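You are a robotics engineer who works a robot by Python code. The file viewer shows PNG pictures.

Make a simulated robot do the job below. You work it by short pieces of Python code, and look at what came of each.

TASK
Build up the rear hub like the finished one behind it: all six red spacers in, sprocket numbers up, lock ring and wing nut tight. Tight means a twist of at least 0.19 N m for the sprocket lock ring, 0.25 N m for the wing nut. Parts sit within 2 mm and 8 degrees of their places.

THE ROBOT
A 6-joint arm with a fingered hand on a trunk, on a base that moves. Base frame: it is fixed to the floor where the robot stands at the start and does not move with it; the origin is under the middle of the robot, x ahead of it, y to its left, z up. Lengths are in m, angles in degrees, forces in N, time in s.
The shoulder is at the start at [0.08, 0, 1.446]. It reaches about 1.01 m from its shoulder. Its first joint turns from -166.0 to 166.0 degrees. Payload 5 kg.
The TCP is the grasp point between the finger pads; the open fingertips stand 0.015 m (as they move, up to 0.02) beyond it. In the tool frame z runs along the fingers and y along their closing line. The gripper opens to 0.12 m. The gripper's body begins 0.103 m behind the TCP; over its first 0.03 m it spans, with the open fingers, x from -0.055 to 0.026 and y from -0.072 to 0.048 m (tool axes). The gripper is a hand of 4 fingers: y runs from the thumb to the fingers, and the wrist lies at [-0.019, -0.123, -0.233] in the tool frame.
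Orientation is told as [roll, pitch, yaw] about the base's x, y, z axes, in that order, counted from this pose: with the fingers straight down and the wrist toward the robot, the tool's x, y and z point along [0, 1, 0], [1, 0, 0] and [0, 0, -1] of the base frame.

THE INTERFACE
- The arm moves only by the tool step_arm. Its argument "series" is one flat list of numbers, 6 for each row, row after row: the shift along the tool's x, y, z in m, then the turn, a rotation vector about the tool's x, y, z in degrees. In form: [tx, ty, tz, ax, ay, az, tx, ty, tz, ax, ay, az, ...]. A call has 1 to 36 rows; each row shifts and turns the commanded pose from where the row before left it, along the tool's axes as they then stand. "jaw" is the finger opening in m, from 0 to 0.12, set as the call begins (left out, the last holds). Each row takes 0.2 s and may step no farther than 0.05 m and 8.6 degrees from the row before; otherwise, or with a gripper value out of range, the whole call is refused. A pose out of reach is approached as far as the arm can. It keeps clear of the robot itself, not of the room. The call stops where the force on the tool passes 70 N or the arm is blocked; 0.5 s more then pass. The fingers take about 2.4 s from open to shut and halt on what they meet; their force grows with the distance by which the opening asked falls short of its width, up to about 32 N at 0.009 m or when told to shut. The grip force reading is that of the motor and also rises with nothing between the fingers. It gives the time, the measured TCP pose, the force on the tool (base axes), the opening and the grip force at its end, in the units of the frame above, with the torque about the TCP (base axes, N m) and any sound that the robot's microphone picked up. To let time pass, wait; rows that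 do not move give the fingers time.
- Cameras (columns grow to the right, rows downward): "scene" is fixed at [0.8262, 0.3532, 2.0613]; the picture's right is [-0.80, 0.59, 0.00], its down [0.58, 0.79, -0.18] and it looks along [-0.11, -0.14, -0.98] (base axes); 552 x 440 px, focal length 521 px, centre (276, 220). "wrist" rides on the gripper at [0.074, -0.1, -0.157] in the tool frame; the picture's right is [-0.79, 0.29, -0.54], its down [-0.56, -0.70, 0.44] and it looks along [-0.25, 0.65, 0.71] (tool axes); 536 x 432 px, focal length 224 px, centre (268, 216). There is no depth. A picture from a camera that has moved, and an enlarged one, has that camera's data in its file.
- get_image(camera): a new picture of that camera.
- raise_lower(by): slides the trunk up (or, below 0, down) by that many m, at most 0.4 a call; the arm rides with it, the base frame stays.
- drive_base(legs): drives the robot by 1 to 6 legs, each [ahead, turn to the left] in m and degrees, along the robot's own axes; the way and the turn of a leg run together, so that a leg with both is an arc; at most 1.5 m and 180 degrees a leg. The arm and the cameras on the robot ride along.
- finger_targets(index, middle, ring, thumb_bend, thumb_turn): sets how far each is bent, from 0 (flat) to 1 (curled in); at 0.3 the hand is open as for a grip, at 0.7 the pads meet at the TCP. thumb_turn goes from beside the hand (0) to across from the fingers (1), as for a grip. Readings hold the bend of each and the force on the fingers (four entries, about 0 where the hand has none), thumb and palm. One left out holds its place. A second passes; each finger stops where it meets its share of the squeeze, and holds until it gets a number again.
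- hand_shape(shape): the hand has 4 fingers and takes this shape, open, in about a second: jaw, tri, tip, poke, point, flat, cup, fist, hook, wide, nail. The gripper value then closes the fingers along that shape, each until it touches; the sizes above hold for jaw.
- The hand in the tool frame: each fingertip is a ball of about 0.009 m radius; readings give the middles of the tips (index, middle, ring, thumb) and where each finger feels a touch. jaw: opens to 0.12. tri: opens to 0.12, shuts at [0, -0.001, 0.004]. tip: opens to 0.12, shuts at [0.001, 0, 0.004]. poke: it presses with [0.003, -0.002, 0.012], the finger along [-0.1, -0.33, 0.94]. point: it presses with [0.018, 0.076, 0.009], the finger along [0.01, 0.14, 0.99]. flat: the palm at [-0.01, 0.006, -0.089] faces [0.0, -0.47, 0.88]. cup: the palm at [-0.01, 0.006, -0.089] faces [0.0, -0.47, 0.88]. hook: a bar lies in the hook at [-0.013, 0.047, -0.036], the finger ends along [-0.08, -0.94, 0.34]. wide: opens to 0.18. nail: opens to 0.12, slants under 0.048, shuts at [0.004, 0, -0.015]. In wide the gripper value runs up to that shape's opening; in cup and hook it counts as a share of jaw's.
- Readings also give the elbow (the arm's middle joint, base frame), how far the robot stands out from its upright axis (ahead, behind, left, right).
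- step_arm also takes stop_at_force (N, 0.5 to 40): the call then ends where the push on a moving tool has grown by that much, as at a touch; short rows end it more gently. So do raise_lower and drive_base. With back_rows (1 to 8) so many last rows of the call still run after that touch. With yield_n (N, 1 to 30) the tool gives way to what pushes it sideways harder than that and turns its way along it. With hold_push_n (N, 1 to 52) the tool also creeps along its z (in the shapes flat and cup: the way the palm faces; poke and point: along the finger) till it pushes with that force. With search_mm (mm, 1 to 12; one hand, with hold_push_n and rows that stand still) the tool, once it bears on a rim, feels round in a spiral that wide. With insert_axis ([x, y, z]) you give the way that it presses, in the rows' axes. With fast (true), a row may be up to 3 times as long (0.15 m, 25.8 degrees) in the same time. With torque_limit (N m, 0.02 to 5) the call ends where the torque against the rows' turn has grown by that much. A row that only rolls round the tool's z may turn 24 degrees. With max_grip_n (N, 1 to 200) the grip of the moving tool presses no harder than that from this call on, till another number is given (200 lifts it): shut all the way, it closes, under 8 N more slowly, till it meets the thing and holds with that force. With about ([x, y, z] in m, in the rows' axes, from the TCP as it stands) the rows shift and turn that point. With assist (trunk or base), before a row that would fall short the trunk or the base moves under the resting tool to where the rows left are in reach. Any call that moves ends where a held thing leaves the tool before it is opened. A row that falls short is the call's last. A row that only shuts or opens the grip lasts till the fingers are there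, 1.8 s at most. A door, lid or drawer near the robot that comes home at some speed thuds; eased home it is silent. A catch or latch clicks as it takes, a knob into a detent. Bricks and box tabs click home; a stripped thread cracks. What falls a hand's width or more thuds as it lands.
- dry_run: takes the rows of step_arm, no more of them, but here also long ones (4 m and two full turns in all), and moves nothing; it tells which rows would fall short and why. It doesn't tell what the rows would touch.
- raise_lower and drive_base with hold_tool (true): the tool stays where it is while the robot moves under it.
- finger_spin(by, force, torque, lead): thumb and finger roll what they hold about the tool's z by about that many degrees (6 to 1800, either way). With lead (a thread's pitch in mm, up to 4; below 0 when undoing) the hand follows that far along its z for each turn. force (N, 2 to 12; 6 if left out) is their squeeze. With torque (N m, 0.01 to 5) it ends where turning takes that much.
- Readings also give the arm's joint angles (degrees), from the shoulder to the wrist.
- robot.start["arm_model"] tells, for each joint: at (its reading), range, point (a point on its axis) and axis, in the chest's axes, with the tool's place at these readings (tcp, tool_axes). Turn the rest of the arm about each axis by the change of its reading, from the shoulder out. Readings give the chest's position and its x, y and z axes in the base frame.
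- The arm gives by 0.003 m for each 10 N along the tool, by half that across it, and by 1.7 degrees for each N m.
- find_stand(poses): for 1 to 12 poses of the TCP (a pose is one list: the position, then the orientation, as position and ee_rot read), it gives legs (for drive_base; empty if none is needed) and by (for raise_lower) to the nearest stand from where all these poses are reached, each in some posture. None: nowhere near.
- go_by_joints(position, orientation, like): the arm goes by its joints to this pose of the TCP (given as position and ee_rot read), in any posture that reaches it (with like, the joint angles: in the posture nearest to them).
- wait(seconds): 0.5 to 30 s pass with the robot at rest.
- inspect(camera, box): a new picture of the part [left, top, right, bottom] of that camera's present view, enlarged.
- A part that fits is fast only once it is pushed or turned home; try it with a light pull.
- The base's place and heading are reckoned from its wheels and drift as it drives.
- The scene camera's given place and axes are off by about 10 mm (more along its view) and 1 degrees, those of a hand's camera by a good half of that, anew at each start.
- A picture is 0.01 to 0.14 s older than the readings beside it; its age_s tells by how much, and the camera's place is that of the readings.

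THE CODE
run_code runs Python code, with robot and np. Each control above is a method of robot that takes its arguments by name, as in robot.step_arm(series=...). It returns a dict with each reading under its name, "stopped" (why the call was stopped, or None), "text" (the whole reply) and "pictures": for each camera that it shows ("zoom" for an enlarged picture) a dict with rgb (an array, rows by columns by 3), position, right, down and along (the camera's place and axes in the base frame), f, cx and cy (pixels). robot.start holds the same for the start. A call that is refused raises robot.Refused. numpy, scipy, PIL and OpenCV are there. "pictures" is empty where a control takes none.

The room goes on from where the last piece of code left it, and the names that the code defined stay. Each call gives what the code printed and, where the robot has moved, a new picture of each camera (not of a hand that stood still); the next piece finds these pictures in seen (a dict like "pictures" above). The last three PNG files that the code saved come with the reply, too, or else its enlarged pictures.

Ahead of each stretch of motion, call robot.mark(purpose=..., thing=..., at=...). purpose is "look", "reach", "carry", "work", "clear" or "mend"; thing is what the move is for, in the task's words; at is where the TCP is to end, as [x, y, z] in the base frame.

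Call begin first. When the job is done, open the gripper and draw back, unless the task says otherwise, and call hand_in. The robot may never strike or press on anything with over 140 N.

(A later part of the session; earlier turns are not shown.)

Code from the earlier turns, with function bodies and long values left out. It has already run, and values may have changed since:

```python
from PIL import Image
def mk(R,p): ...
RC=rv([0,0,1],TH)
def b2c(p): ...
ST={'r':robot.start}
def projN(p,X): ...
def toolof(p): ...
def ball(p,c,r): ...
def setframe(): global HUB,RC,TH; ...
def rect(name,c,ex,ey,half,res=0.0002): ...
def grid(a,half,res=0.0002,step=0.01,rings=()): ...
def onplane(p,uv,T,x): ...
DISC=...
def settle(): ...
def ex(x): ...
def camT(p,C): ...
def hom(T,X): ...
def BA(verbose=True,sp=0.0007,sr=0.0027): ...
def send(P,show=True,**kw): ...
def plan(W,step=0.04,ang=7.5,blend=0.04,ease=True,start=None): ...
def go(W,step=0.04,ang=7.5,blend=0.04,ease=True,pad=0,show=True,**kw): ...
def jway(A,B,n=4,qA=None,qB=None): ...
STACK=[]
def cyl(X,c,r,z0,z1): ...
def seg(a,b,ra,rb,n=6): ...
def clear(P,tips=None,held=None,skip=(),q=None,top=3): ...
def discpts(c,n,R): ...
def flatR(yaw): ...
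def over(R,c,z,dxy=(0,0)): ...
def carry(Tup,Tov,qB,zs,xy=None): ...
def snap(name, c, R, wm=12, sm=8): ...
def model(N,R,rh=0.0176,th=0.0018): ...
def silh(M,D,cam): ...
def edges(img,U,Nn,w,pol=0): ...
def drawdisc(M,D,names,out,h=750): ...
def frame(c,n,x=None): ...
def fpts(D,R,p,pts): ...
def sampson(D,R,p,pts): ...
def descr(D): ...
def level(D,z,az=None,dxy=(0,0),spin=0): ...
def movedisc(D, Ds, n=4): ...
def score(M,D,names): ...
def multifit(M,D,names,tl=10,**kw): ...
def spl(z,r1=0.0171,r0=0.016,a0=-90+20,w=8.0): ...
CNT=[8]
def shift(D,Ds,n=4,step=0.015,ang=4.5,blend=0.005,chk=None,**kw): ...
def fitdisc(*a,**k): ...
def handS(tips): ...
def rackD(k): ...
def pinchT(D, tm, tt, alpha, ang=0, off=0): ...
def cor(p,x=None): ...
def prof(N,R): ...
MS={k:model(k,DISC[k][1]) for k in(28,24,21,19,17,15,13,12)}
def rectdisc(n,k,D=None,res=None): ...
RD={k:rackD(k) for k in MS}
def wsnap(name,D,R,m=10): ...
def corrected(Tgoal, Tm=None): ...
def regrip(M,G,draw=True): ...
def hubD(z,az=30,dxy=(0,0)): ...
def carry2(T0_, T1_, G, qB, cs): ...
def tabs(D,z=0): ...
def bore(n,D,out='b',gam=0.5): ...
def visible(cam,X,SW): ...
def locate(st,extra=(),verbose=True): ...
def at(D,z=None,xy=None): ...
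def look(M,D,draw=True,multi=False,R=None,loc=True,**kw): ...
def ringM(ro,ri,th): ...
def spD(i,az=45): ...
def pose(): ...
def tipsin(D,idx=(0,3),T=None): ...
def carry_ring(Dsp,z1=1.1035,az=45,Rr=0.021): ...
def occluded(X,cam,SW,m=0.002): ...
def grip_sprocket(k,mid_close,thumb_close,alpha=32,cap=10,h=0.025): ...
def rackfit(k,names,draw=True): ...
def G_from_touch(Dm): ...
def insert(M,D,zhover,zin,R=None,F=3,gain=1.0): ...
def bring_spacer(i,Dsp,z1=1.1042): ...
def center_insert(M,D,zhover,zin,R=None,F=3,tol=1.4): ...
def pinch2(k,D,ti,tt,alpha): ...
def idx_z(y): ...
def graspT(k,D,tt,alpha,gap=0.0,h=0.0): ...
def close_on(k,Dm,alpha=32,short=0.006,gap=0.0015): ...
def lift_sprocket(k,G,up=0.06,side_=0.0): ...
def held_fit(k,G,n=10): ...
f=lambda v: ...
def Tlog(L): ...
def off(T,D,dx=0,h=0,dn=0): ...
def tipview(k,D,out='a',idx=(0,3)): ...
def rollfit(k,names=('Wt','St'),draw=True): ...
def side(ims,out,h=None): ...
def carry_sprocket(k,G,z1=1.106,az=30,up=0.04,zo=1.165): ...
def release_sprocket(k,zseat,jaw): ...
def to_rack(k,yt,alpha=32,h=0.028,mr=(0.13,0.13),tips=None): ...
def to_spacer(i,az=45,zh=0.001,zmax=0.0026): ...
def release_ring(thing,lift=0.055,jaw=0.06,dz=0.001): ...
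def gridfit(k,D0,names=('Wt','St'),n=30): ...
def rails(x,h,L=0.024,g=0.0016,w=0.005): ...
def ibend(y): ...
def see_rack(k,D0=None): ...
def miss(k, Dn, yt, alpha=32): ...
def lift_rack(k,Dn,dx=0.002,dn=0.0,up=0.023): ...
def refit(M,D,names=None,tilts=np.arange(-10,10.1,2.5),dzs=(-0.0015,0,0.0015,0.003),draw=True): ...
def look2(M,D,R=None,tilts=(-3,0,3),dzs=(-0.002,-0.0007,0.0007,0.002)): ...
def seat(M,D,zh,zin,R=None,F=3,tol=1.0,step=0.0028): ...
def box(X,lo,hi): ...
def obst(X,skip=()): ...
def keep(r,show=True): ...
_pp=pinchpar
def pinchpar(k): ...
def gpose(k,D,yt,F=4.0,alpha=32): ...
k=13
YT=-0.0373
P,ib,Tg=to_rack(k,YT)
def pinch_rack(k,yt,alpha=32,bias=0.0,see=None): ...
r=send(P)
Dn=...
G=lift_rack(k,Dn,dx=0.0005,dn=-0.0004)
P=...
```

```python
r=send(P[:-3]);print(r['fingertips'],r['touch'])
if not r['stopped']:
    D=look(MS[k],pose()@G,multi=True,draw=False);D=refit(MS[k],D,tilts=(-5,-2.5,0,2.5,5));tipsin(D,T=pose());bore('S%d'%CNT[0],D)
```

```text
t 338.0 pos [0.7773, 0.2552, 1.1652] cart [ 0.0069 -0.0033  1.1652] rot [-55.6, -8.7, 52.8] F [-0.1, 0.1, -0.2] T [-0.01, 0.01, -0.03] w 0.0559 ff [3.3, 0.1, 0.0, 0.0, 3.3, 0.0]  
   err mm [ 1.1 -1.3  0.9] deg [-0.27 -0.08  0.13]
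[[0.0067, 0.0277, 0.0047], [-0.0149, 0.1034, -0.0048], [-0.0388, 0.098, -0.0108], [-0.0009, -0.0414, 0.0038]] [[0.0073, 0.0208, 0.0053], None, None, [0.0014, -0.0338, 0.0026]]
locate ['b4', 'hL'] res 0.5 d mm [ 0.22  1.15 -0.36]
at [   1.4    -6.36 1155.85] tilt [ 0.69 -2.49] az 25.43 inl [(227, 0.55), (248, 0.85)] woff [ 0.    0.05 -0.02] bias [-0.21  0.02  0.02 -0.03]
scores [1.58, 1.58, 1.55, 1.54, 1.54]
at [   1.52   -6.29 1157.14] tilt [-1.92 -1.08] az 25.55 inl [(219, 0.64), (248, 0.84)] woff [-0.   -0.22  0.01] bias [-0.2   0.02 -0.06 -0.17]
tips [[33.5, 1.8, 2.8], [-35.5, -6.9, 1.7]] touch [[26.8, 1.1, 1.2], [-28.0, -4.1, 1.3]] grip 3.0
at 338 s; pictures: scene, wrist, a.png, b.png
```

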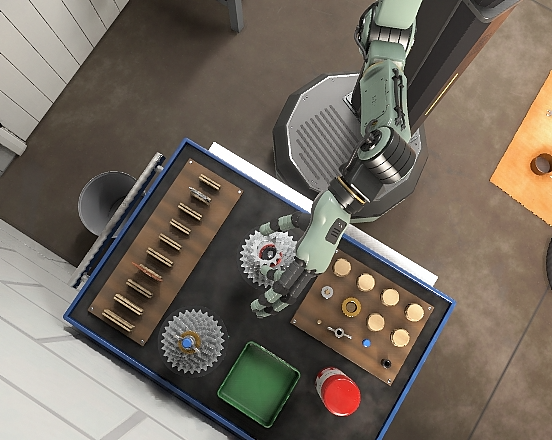

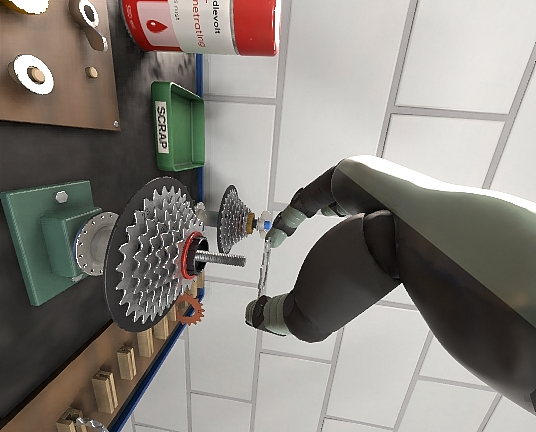

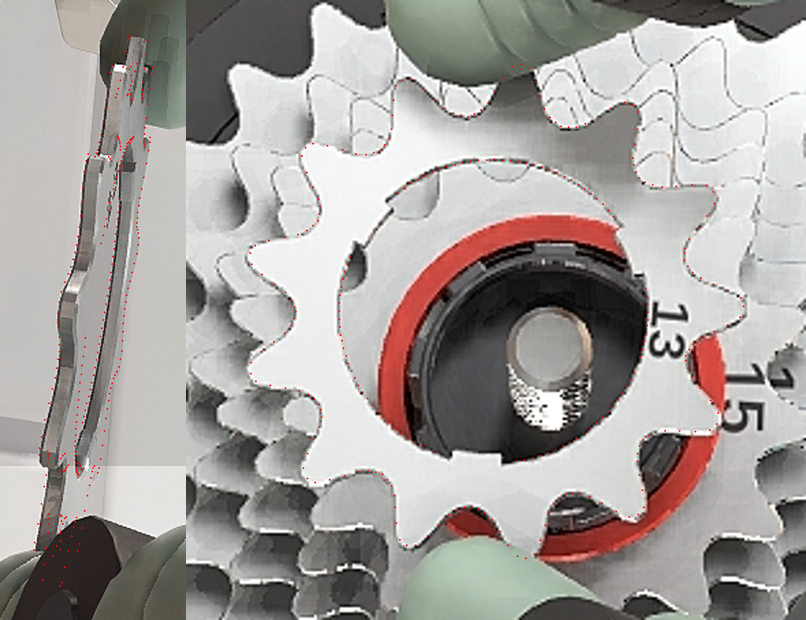

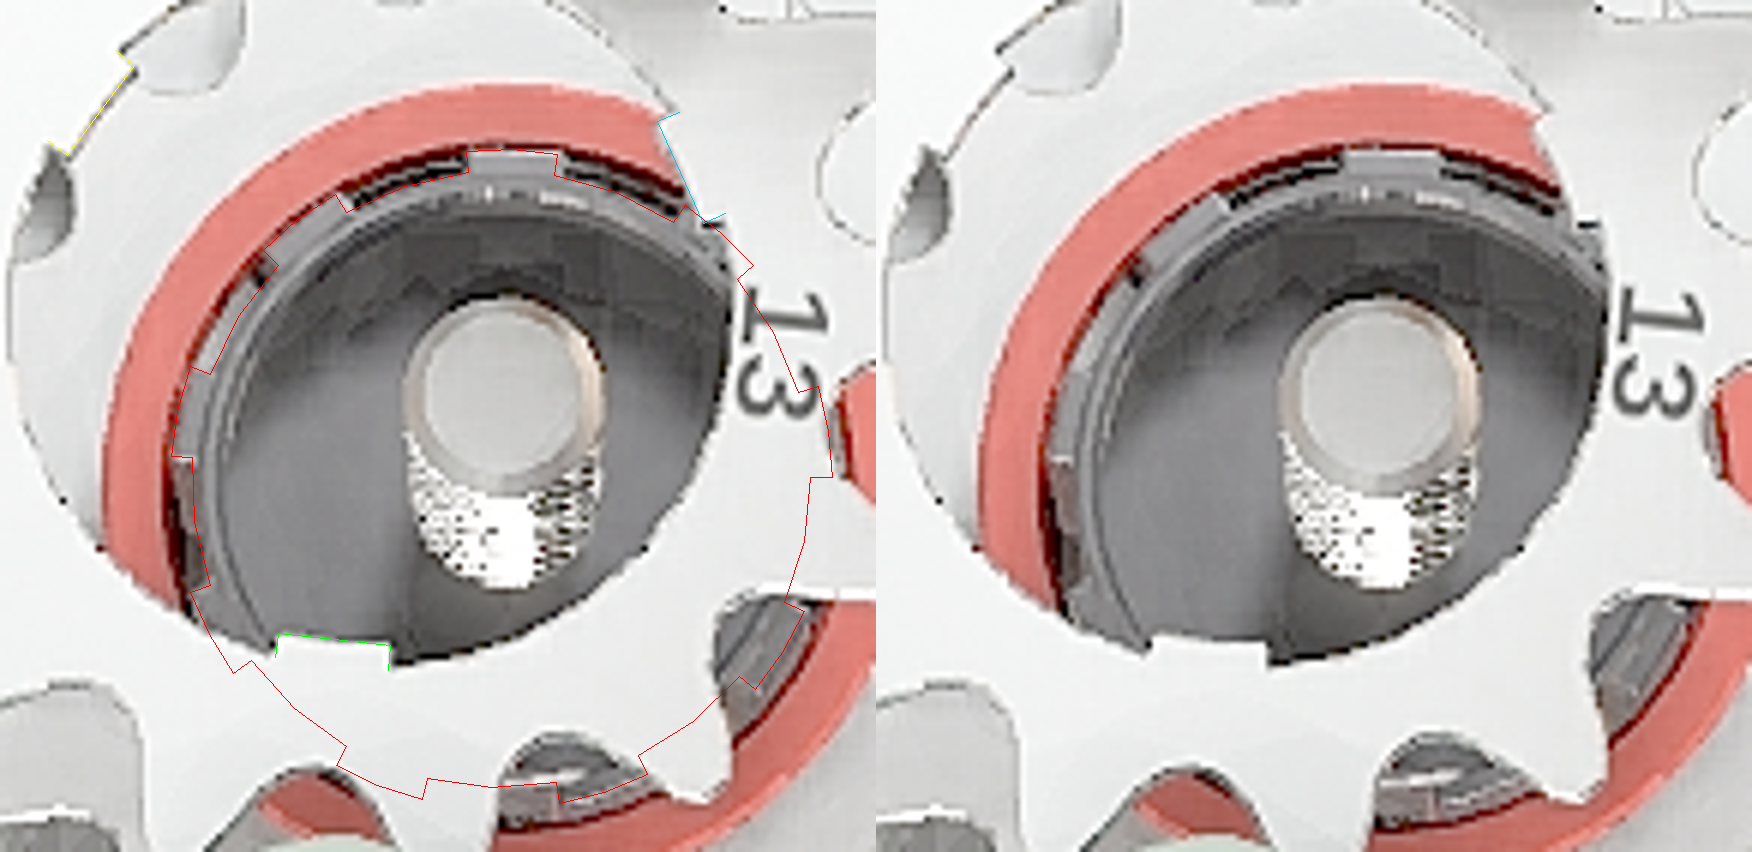

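```python
D=shift(D,[hubD(1.144),hubD(1.1035)],ang=5.5);D=look2(MS[k],D);Image.open('a.png').save('c.png')
if D[2,2]>np.cos(np.radians(2.5)) and abs(np.degrees(np.arctan2(*(RC.T@D[:3,0])[1::-1]))-30)<1.2: D=seat(MS[k],D,1.1016,1.098,step=0.0018,tol=0.8,F=2.5)
```

```text
t 339.5 pos [0.7719, 0.2616, 1.11] cart [0.0044 0.0047 1.11  ] rot [-55.3, -6.8, 56.8] F [-0.5, 0.3, -0.6] T [0.0, 0.02, 0.01] w 0.0559 ff [3.4, 0.0, 0.0, 0.0, 3.4, 0.0]  
   err mm [ 0.2 -0.1 -0.4] deg [ 0.14 -0.19 -0.27]
scores [1.66, 1.63, 1.59, 1.58, 1.56]
at [   0.15    0.32 1102.42] tilt [ 0.02 -0.16] az 29.72 inl [(199, 0.74), (245, 0.98)] woff [ 0.01  0.02 -0.02] bias [-0.11  0.07 -0.13 -0.13]
t 340.7 pos [0.772, 0.2607, 1.1062] cart [0.0041 0.0038 1.1062] rot [-55.3, -6.8, 56.8] F [0.1, 0.8, -0.5] T [0.01, 0.0, -0.01] w 0.0559 ff [3.4, 0.0, 0.0, 0.1, 3.4, 0.0]  
   err mm [ 0.1 -0.6  0.2] deg [ 0.14 -0.19 -0.27]
scores [1.67, 1.67, 1.66, 1.66, 1.66]
at [  -0.38    0.08 1099.24] tilt [ 0.67 -0.92] az 29.61 inl [(170, 0.77), (248, 0.99)] woff [ 0.01 -0.11 -0.  ] bias [-0.17  0.07  0.07  0.  ]
tips [[33.1, 2.5, 2.5], [-35.8, -6.3, 1.1]] touch [[27.0, 1.9, 1.9], [-28.5, -3.3, 0.9]] grip 3.5
at 341 s; pictures: scene, wrist, c.png, a.png
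```

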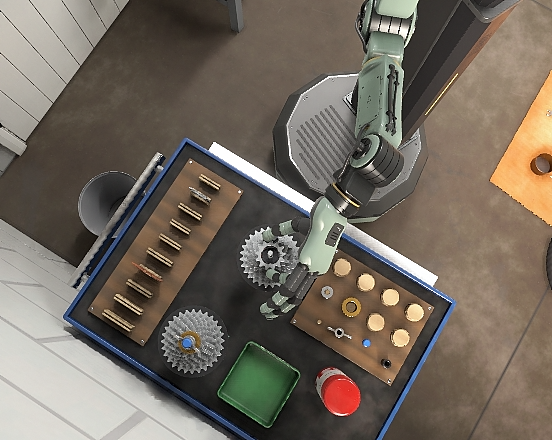

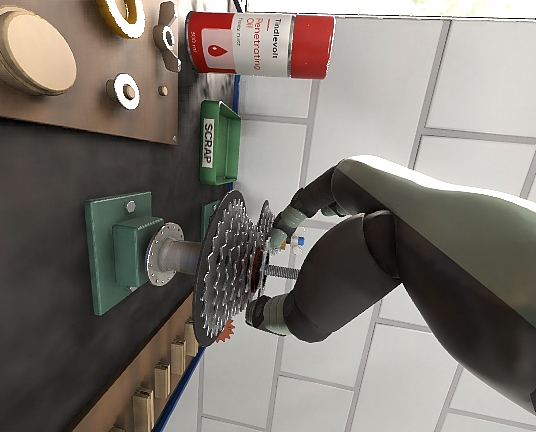

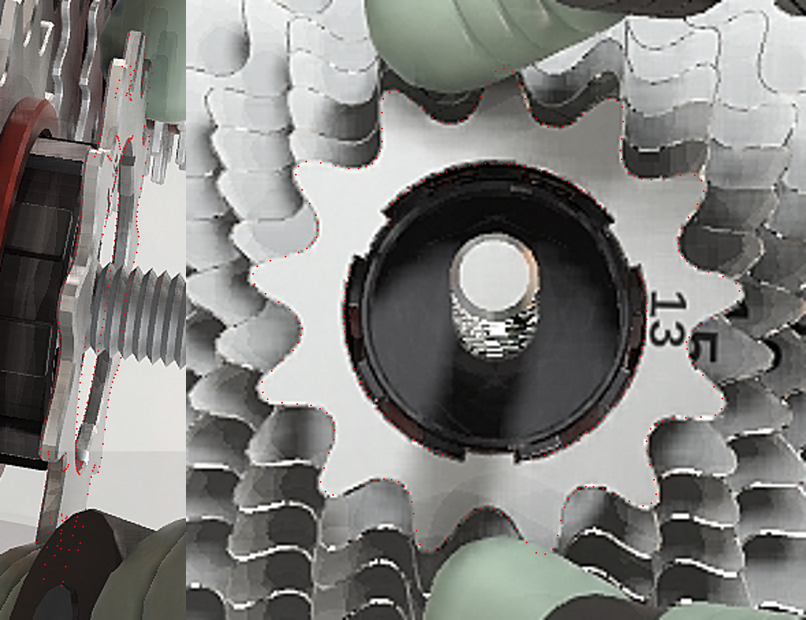

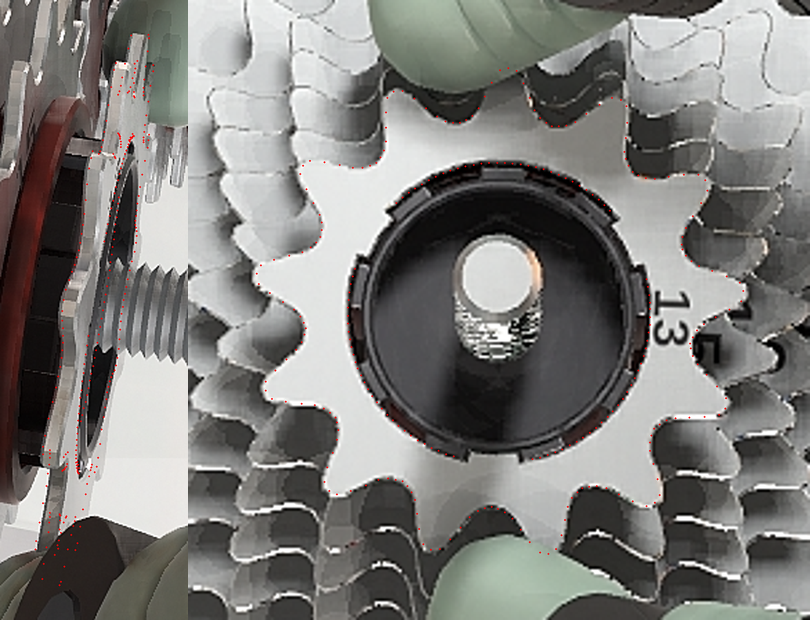

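```python
A=ST['cmd'].copy();A[2,3]-=0.0011
r=send([A],stop_at_force=2.5)
D=release_sprocket(13,1.0952,0.075)
```

```text
t 341.1 pos [0.7725, 0.2604, 1.106] cart [0.0045 0.0034 1.106 ] rot [-55.3, -6.8, 56.8] F [-1.1, -0.9, 0.0] T [0.0, 0.0, -0.01] w 0.0559 ff [3.4, 0.0, 0.0, 0.0, 3.5, 0.0]  
   err mm [ 0.5 -1.1  1.1] deg [ 0.14 -0.19 -0.27]
t 342.6 pos [0.7724, 0.2604, 1.1061] cart [0.0044 0.0034 1.1061] rot [-55.3, -6.8, 56.8] F [-0.6, -0.1, 0.1] T [0.02, 0.03, 0.0] w 0.0838 ff [0.1, 0.0, 0.0, 0.0, 0.1, 0.0]  
jaw [[0.008, 0.0453, 0.0047], [-0.0148, 0.0699, 0.0055], [-0.0354, 0.0706, 0.0002], [-0.0001, -0.0477, 0.003]]
locate ['b4', 'hL'] res 0.3 d mm [0.45 0.39 0.41]
at [   0.12    0.25 1094.9 ] tilt [ 0.05 -0.58] az 30.74 inl [(178, 0.77), (242, 0.98)] woff [-0.   -0.29  0.01] bias [-0.19  0.08 -0.14  0.15]
at 344 s; pictures: scene, wrist, a.png
```

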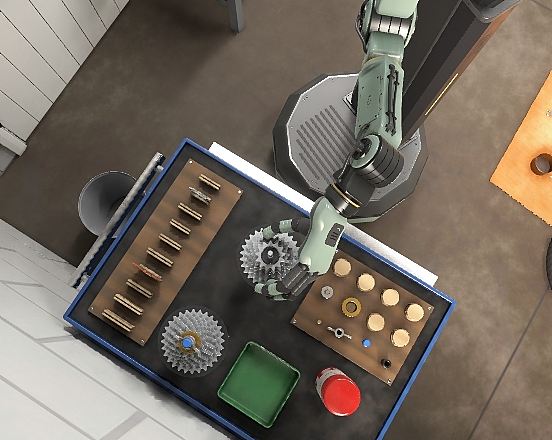

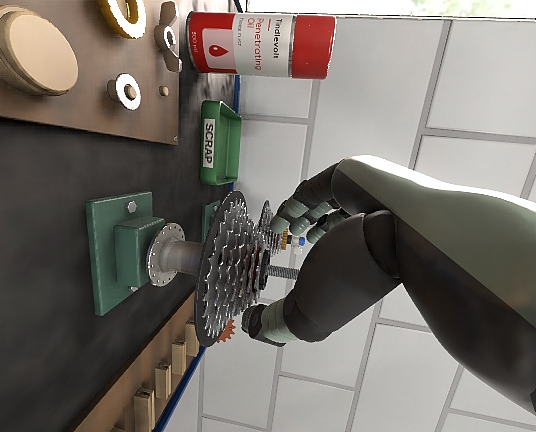

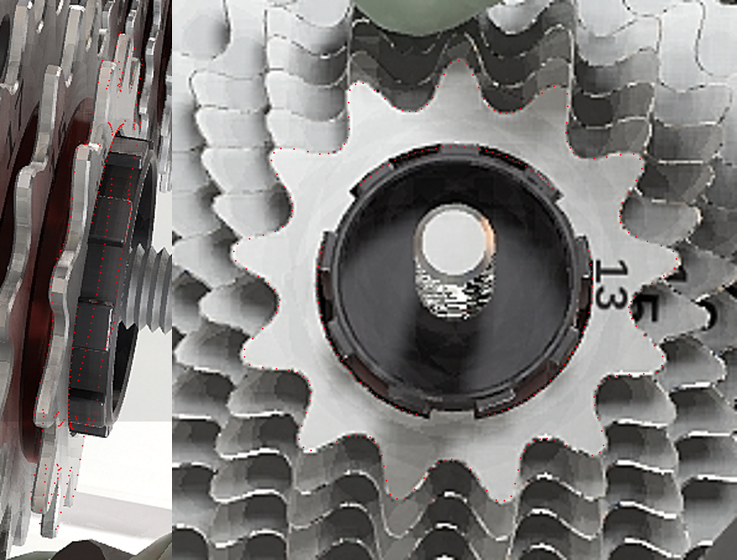

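```python
A=ST['cmd'].copy();A[2,3]+=0.052
robot.mark(purpose='clear',thing='sprocket 13',at=[float(x) for x in A[:3,3]])
r=send(plan(A,step=0.025),jaw=0.058);print(r['fingertips'])
k=12;YT=-0.039;P,ib,Tg=to_rack(k,YT,tips=[[-0.014,0.104,-0.005],[-0.041,0.104,-0.017]])
Tg,y,sh=gpose(k,RD[k],YT);T=off(Tg,RD[k],-sh+0.0018);print([f(b2c(hom(T,np.array(t)))) for t in([0.008,y+0.02,0.004],[-0.014,0.104,-0.005],[-0.041,0.104,-0.017],[0,YT,0.004])])
D=look2(MS[13],hubD(1.095))
```

```text
t 345.6 pos [0.7721, 0.259, 1.1563] cart [0.0036 0.0022 1.1563] rot [-55.3, -6.8, 56.8] F [0.0, -0.4, 0.1] T [-0.04, 0.0, -0.02] w 0.0594 ff [0.0, 0.0, 0.0, 0.0, 0.0, 0.1]  
   err mm [-0.4 -2.2 -0.6] deg [ 0.14 -0.19 -0.27]
[[0.0081, 0.0384, 0.0047], [-0.0148, 0.0392, 0.0031], [-0.0359, 0.0379, 0.0], [-0.0002, -0.0399, 0.0029]]
rows 23 margin 18 err 0.0 maxdq 8.3 end q [-23.  -1. 112. -41. -84. 102.]
clear: [(('hand', 'rack12'), 12.0, 22), (('hand', 'axle'), 24.0, 0), (('hand', 'rails'), 28.2, 22), (('hand', 'rim'), 33.3, 22)]
clear: [(('hand', 'rack12'), -3.6, 1), (('hand', 'rails'), 2.1, 1), (('hand', 'rim'), 5.3, 0), (('hand', 'table'), 16.2, 0), (('hand', 'axle'), 81.8, 0)]
index 0.022171595114520243 0.47
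['-42.9 -248.1 998.0', '-73.8 -306.6 994.6', '-102.8 -303.0 990.3', '-39.5 -166.7 992.7']
scores [1.54, 1.54, 1.54, 1.54, 1.54]
at [   0.23    0.29 1095.22] tilt [ 0.08 -0.13] az 30.86 inl [(190, 0.86), (223, 0.96)] woff [-0.02 -0.5   0.03] bias [-0.13  0.06 -0.26  0.03]
at 346 s; pictures: scene, wrist, a.png
```

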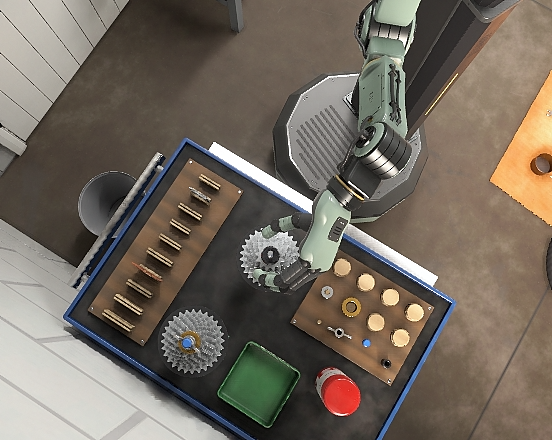

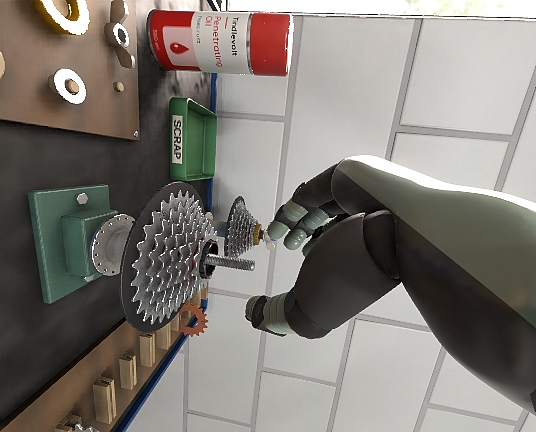

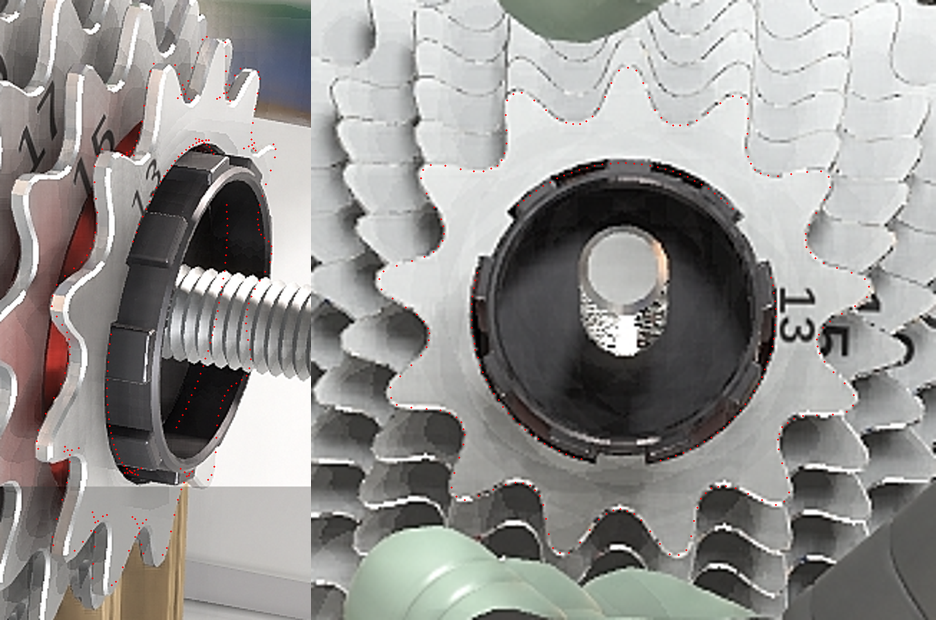

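```python
YT=-0.0395
robot.mark(purpose='reach',thing='sprocket 12',at=[float(x) for x in Tg[:3,3]])
r=keep(robot.finger_targets(index=ib,middle=0.13,ring=0.09));print(r['fingertips'])
r=send(P);print(r['fingertips'])
Dn=see_rack(k);tipview(k,Dn)
```

```text
t 346.9 pos [0.7721, 0.2593, 1.1566] cart [0.0037 0.0025 1.1566] rot [-55.3, -6.8, 56.8] F [-0.5, -0.2, 0.1] T [0.03, 0.0, 0.0] w 0.0678 ff [0.1, 0.1, 0.0, 0.0, 0.0, 0.1]  
[[0.0076, 0.0437, 0.0057], [-0.0139, 0.0954, -0.0025], [-0.0393, 0.0944, -0.0127], [-0.0001, -0.0389, 0.0031]]
t 352.0 pos [0.8051, 0.0528, 1.0228] cart [-0.0462 -0.2006  1.0228] rot [32.4, -0.8, -74.4] F [-0.1, -0.4, -0.1] T [0.02, 0.03, -0.01] w 0.0683 ff [0.0, 0.0, 0.0, 0.1, 0.1, 0.0]  
   err mm [ 0.3 -2.2 -1.7] deg [-0.06 -0.03 -0.17]
[[0.0076, 0.0437, 0.0057], [-0.0138, 0.1044, -0.0042], [-0.0401, 0.1045, -0.0173], [-0.0001, -0.0404, 0.0029]]
seen offset (disc axes) mm 3.1 0.7 0.3 [-0.4  0.1  0.4]
at 352 s; pictures: scene, wrist, b.png, a.png
```

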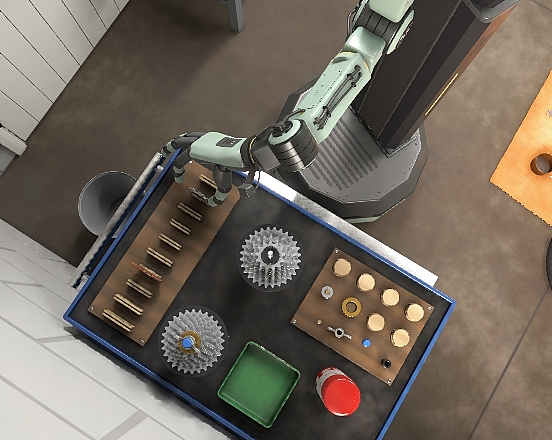

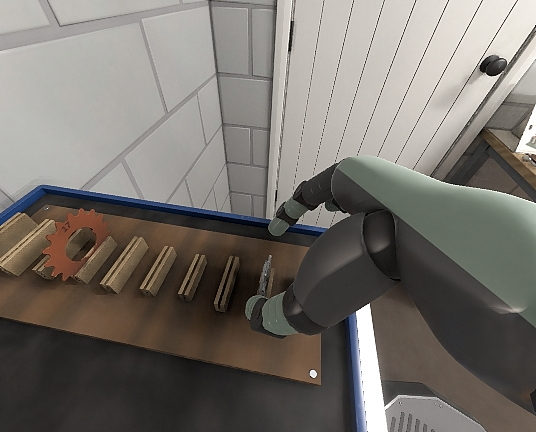

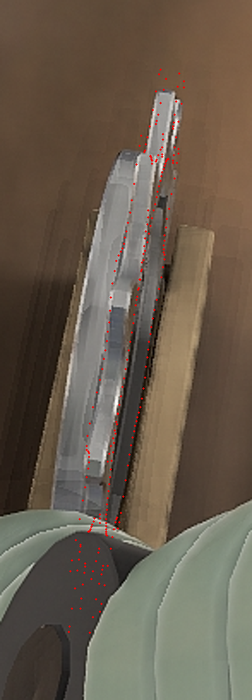

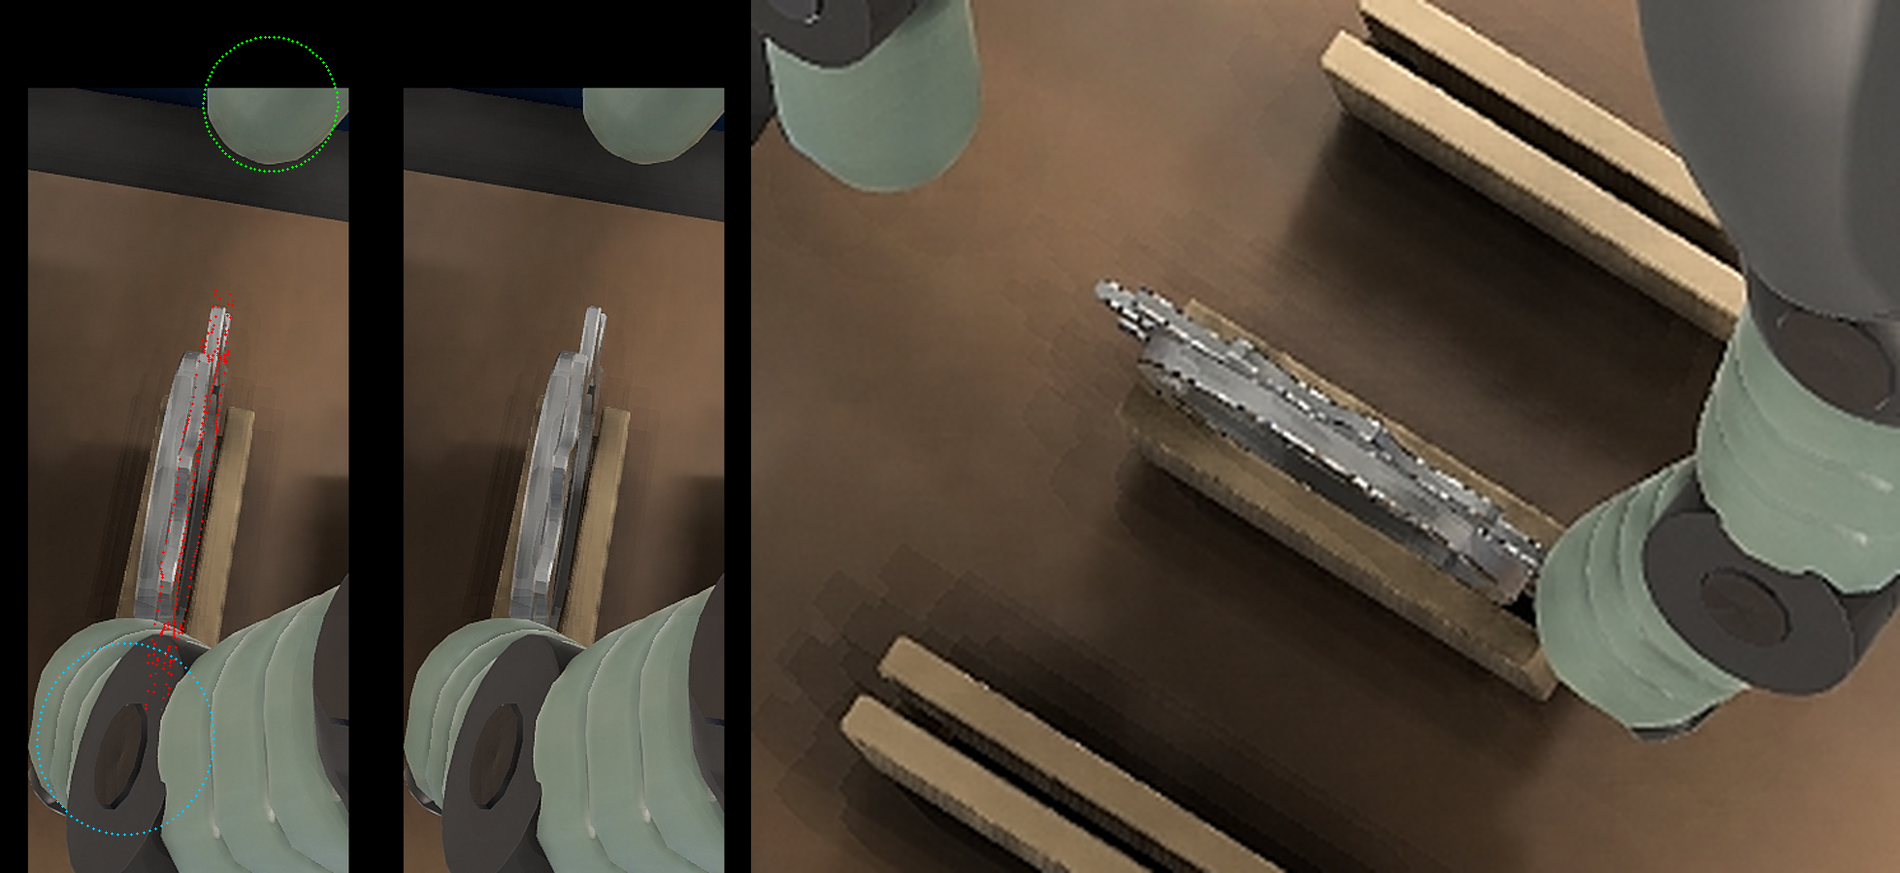

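```python
def see12(k):
    D=see_rack(k);X=np.linalg.inv(RD[k])@D;return RD[k]@mk(np.eye(3),[0.0003,0.0003,X[2,3]])
Dn=pinch_rack(k,-0.040,bias=0.0005,see=see12)
```

```text
seen offset (disc axes) mm 3.1 0.7 0.3 [-0.4  0.1  0.4]
t 353.7 pos [0.8064, 0.0485, 0.9969] cart [-0.0467 -0.205   0.9969] rot [32.4, -0.7, -74.2] F [-0.4, -0.5, 0.1] T [0.0, 0.0, -0.02] w 0.0691 ff [0.0, 0.0, 0.0, 0.1, 0.6, 0.0]  
   err mm [ 0.8 -1.3 -1.5] deg [ 0.04 -0.04  0.03]
tips [[50.1, 2.5, 2.1], [-34.3, -0.3, -0.3]] touch [[-25.2, -1.0, -0.0]] grip 0.2
seen offset (disc axes) mm -1.3 0.1 1.4 [-0.6  0.9 -1.6]
hand - plan -7.0 0.2 -0.6
t 354.4 pos [0.8042, 0.048, 0.999] cart [-0.0489 -0.2046  0.999 ] rot [32.4, -0.8, -74.3] F [-0.3, 0.5, 0.2] T [0.03, 0.01, -0.01] w 0.0689 ff [0.1, 0.0, 0.1, 0.1, 0.4, 0.0]  
   err mm [-0.3 -0.9  0.7] deg [-0.06 -0.03 -0.07]
seen offset (disc axes) mm 2.2 -0.1 2.1 [0.3 0.5 0.8]
hand - plan -7.4 0.5 0.5
t 355.7 pos [0.8046, 0.046, 0.9972] cart [-0.0493 -0.2066  0.9972] rot [32.6, -0.8, -74.4] F [1.3, -3.8, 1.8] T [-0.02, -0.05, -0.05] w 0.051 ff [8.4, 0.1, 0.0, 0.1, 4.4, 0.0]  
tips [[25.8, 2.2, 1.4], [-40.2, -1.7, 0.5]] touch [[18.2, 2.7, 1.0], [-33.0, -0.3, 0.4]] grip 6.2
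[[0.0064, 0.0212, 0.0055], [-0.0138, 0.1044, -0.0042], [-0.0401, 0.1045, -0.0173], [-0.0016, -0.0444, 0.0041]] [0.11, -0.75, 0.46]
at 356 s; pictures: scene, wrist, b.png, a.png
```

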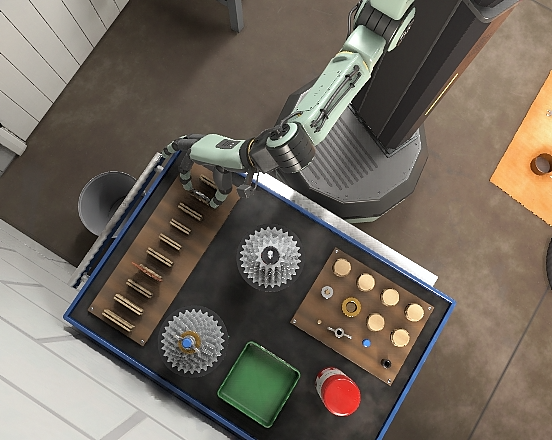

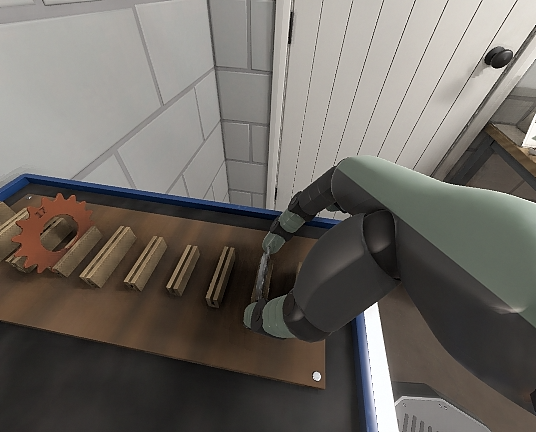

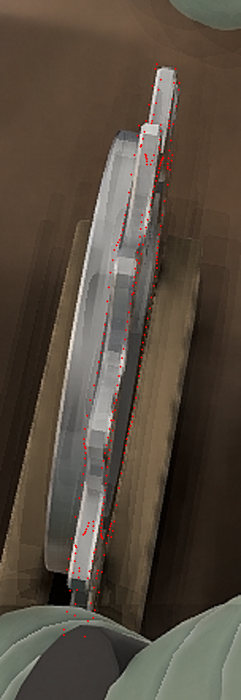

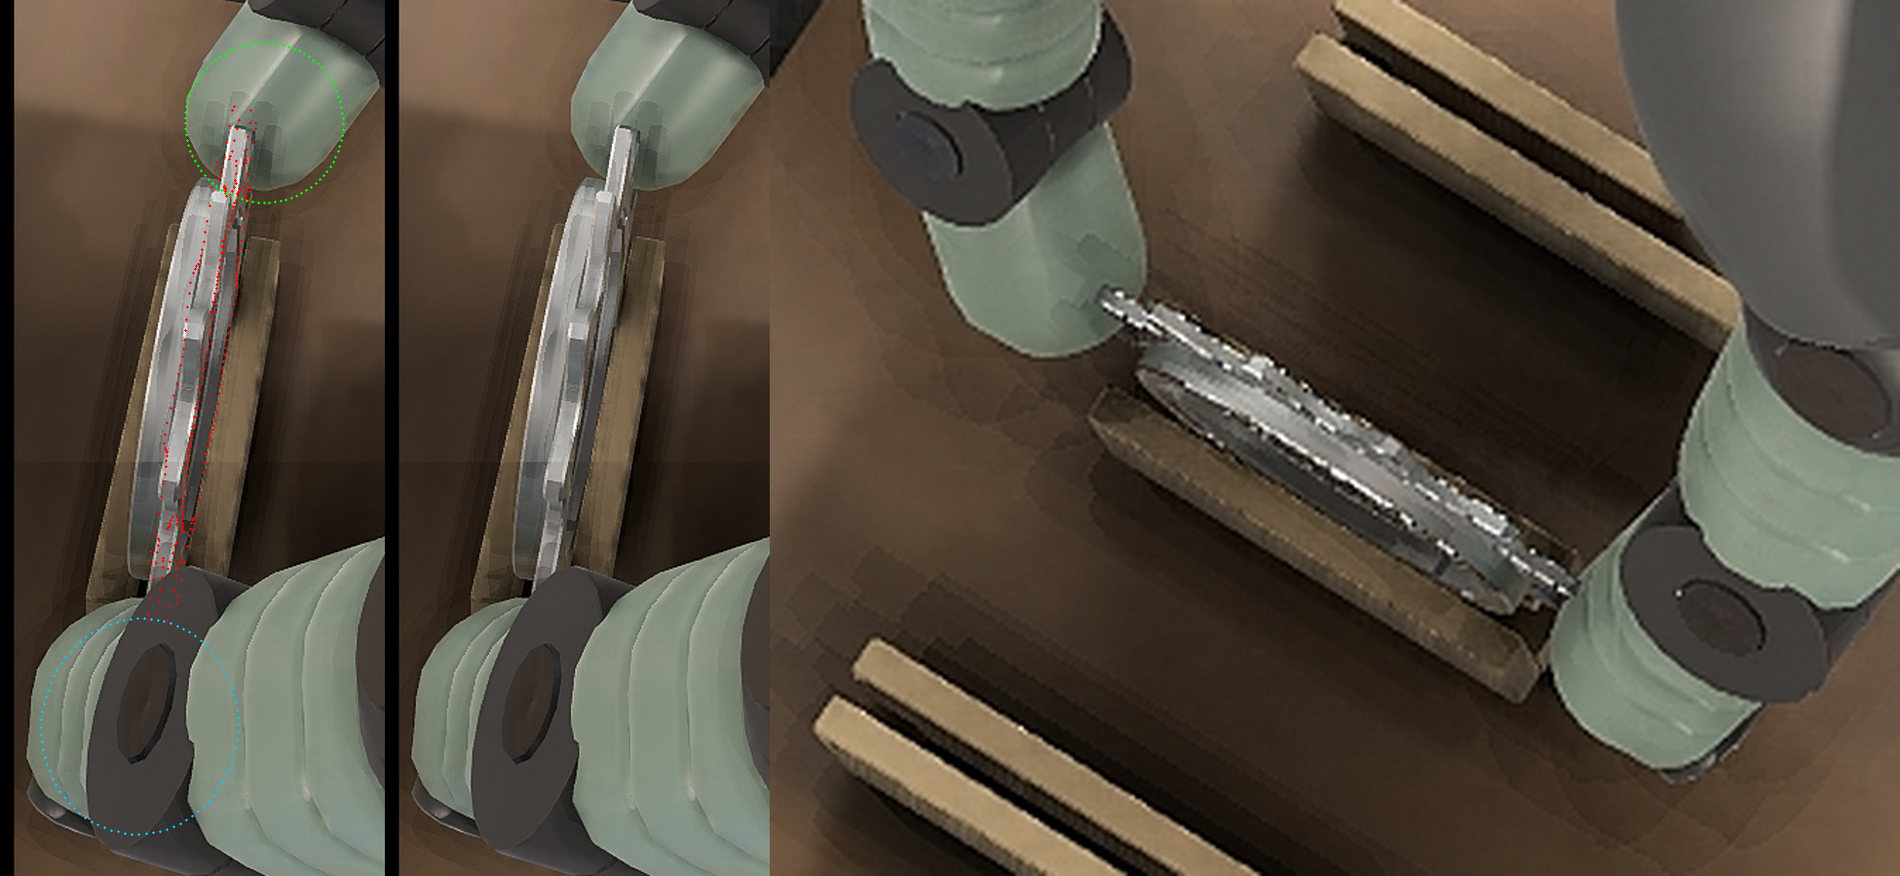

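```python
G=G_from_touch(Dn)
robot.mark(purpose='carry',thing='sprocket 12',at=[float(x) for x in (hubD(1.102)@np.linalg.inv(G))[:3,3]])
A=off(ST['cmd'],RD[k],0.0028,0.0008,-0.0008)
r=send([A,A,A]);print(r['fingertips'],r.get('mean force'));tipview(k,pose()@G)
```

```text
t 356.4 pos [0.8066, 0.0443, 0.999] cart [-0.0481 -0.209   0.999 ] rot [32.5, -0.9, -74.3] F [0.8, -0.6, 1.1] T [0.0, 0.02, 0.03] w 0.051 ff [6.2, 0.0, 0.0, 0.1, 5.4, 0.0]  
   err mm [-0.4 -2.4 -0.1] deg [-0.17 -0.11 -0.07]
[[0.0062, 0.0192, 0.0048], [-0.0138, 0.1044, -0.0042], [-0.0401, 0.1045, -0.0173], [-0.0019, -0.046, 0.0023]] [0.25, -0.59, 0.3]
at 356 s; pictures: scene, wrist, a.png
```

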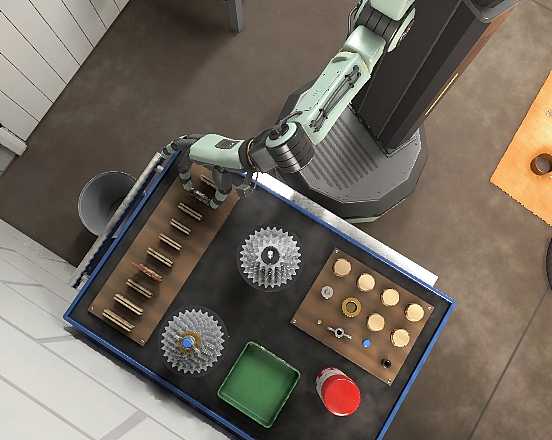

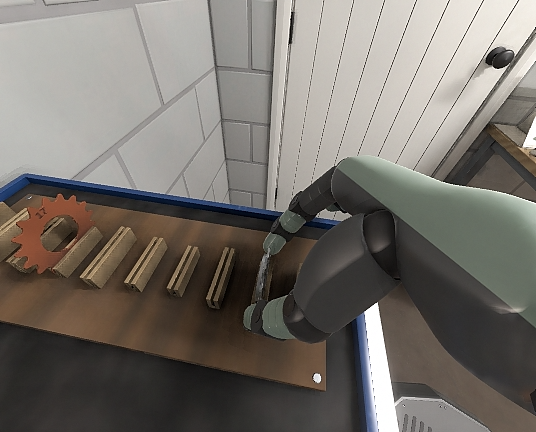

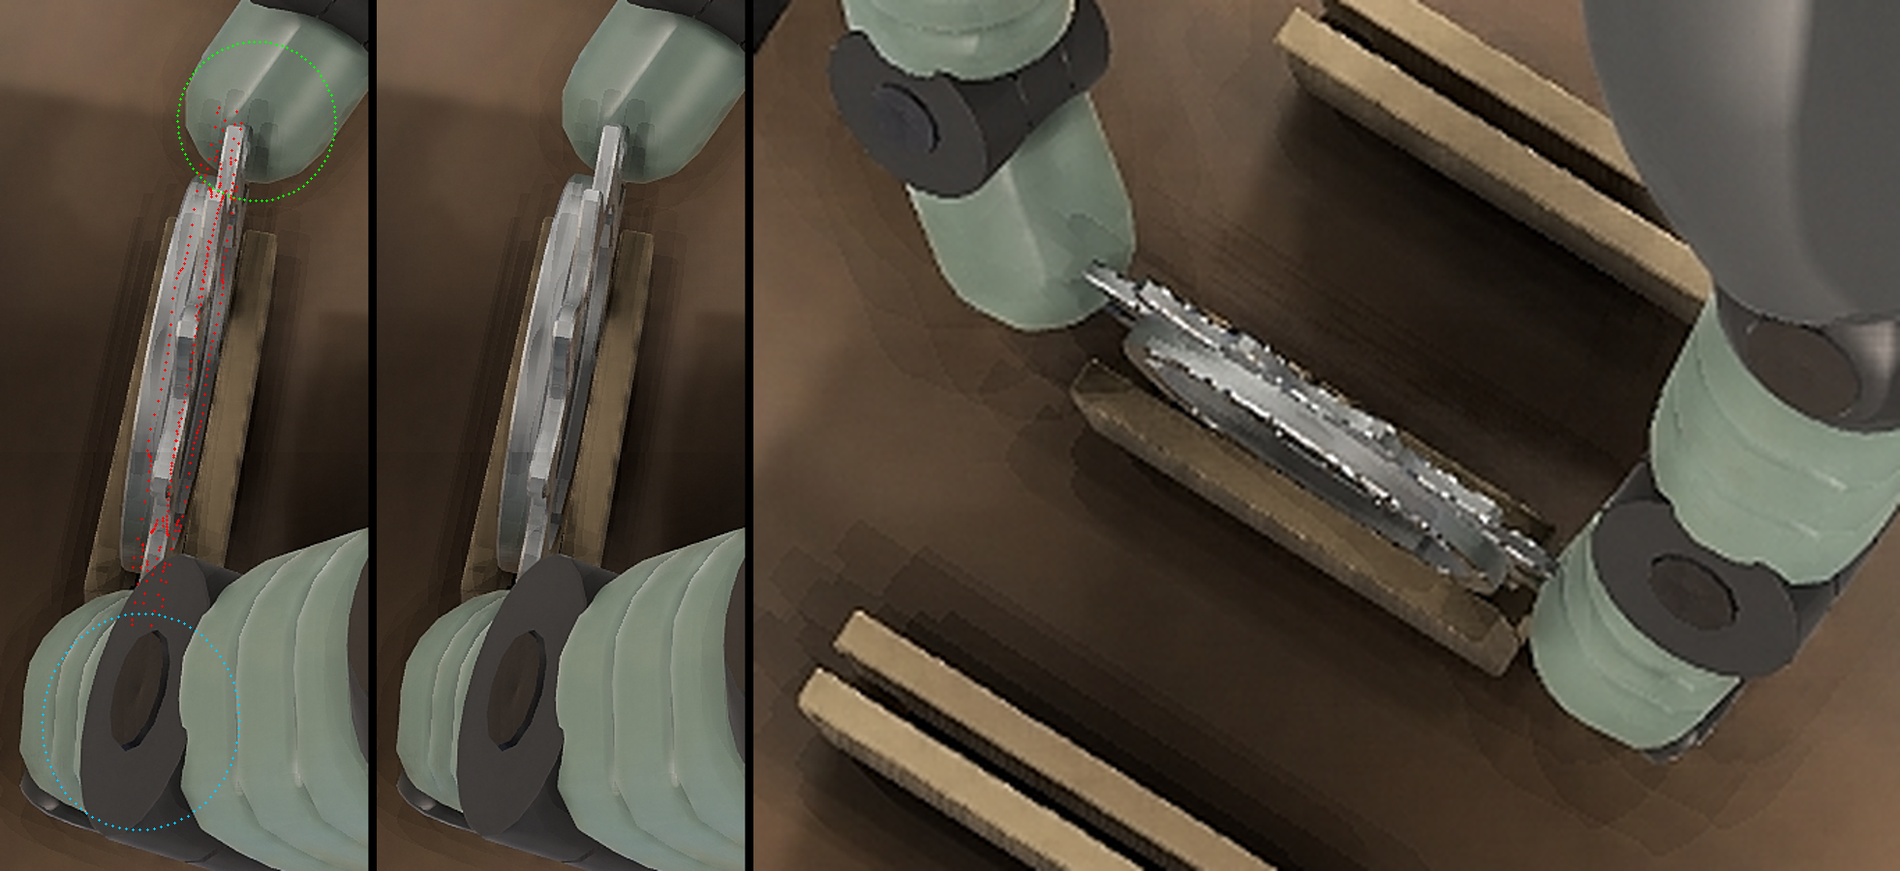

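```python
G=lift_rack(k,pose()@G,dx=0.001,dn=-0.0006)
if G is not None: P=carry_sprocket(k,G,up=0.035,z1=1.109)
```

```text
t 358.0 pos [0.8087, 0.0436, 1.0195] cart [-0.0465 -0.2104  1.0195] rot [32.5, -0.9, -74.3] F [0.0, 0.1, -0.6] T [0.0, 0.03, -0.01] w 0.051 ff [5.7, 0.1, 0.0, 0.0, 5.8, 0.1]  
   err mm [ 0.7 -2.9 -2.6] deg [-0.17 -0.11 -0.07]
[[0.0073, 0.0192, 0.0041], [-0.0138, 0.1044, -0.0042], [-0.0401, 0.1045, -0.0173], [-0.0006, -0.0461, 0.0039]] [[0.006, 0.013, 0.0042], None, None, [0.0002, -0.0391, 0.0046]]
rows 26 margin 19 err 0.0 maxdq 8.2 end q [-48.  -1. 116. -44. -60. -21.]
clear: [(('held', 'rails'), 14.6, 0), (('held', 'axle'), 20.7, 22), (('hand', 'axle'), 22.6, 22), (('held', 'table'), 34.5, 0)]
at 358 s; pictures: scene, wrist, a.png
```

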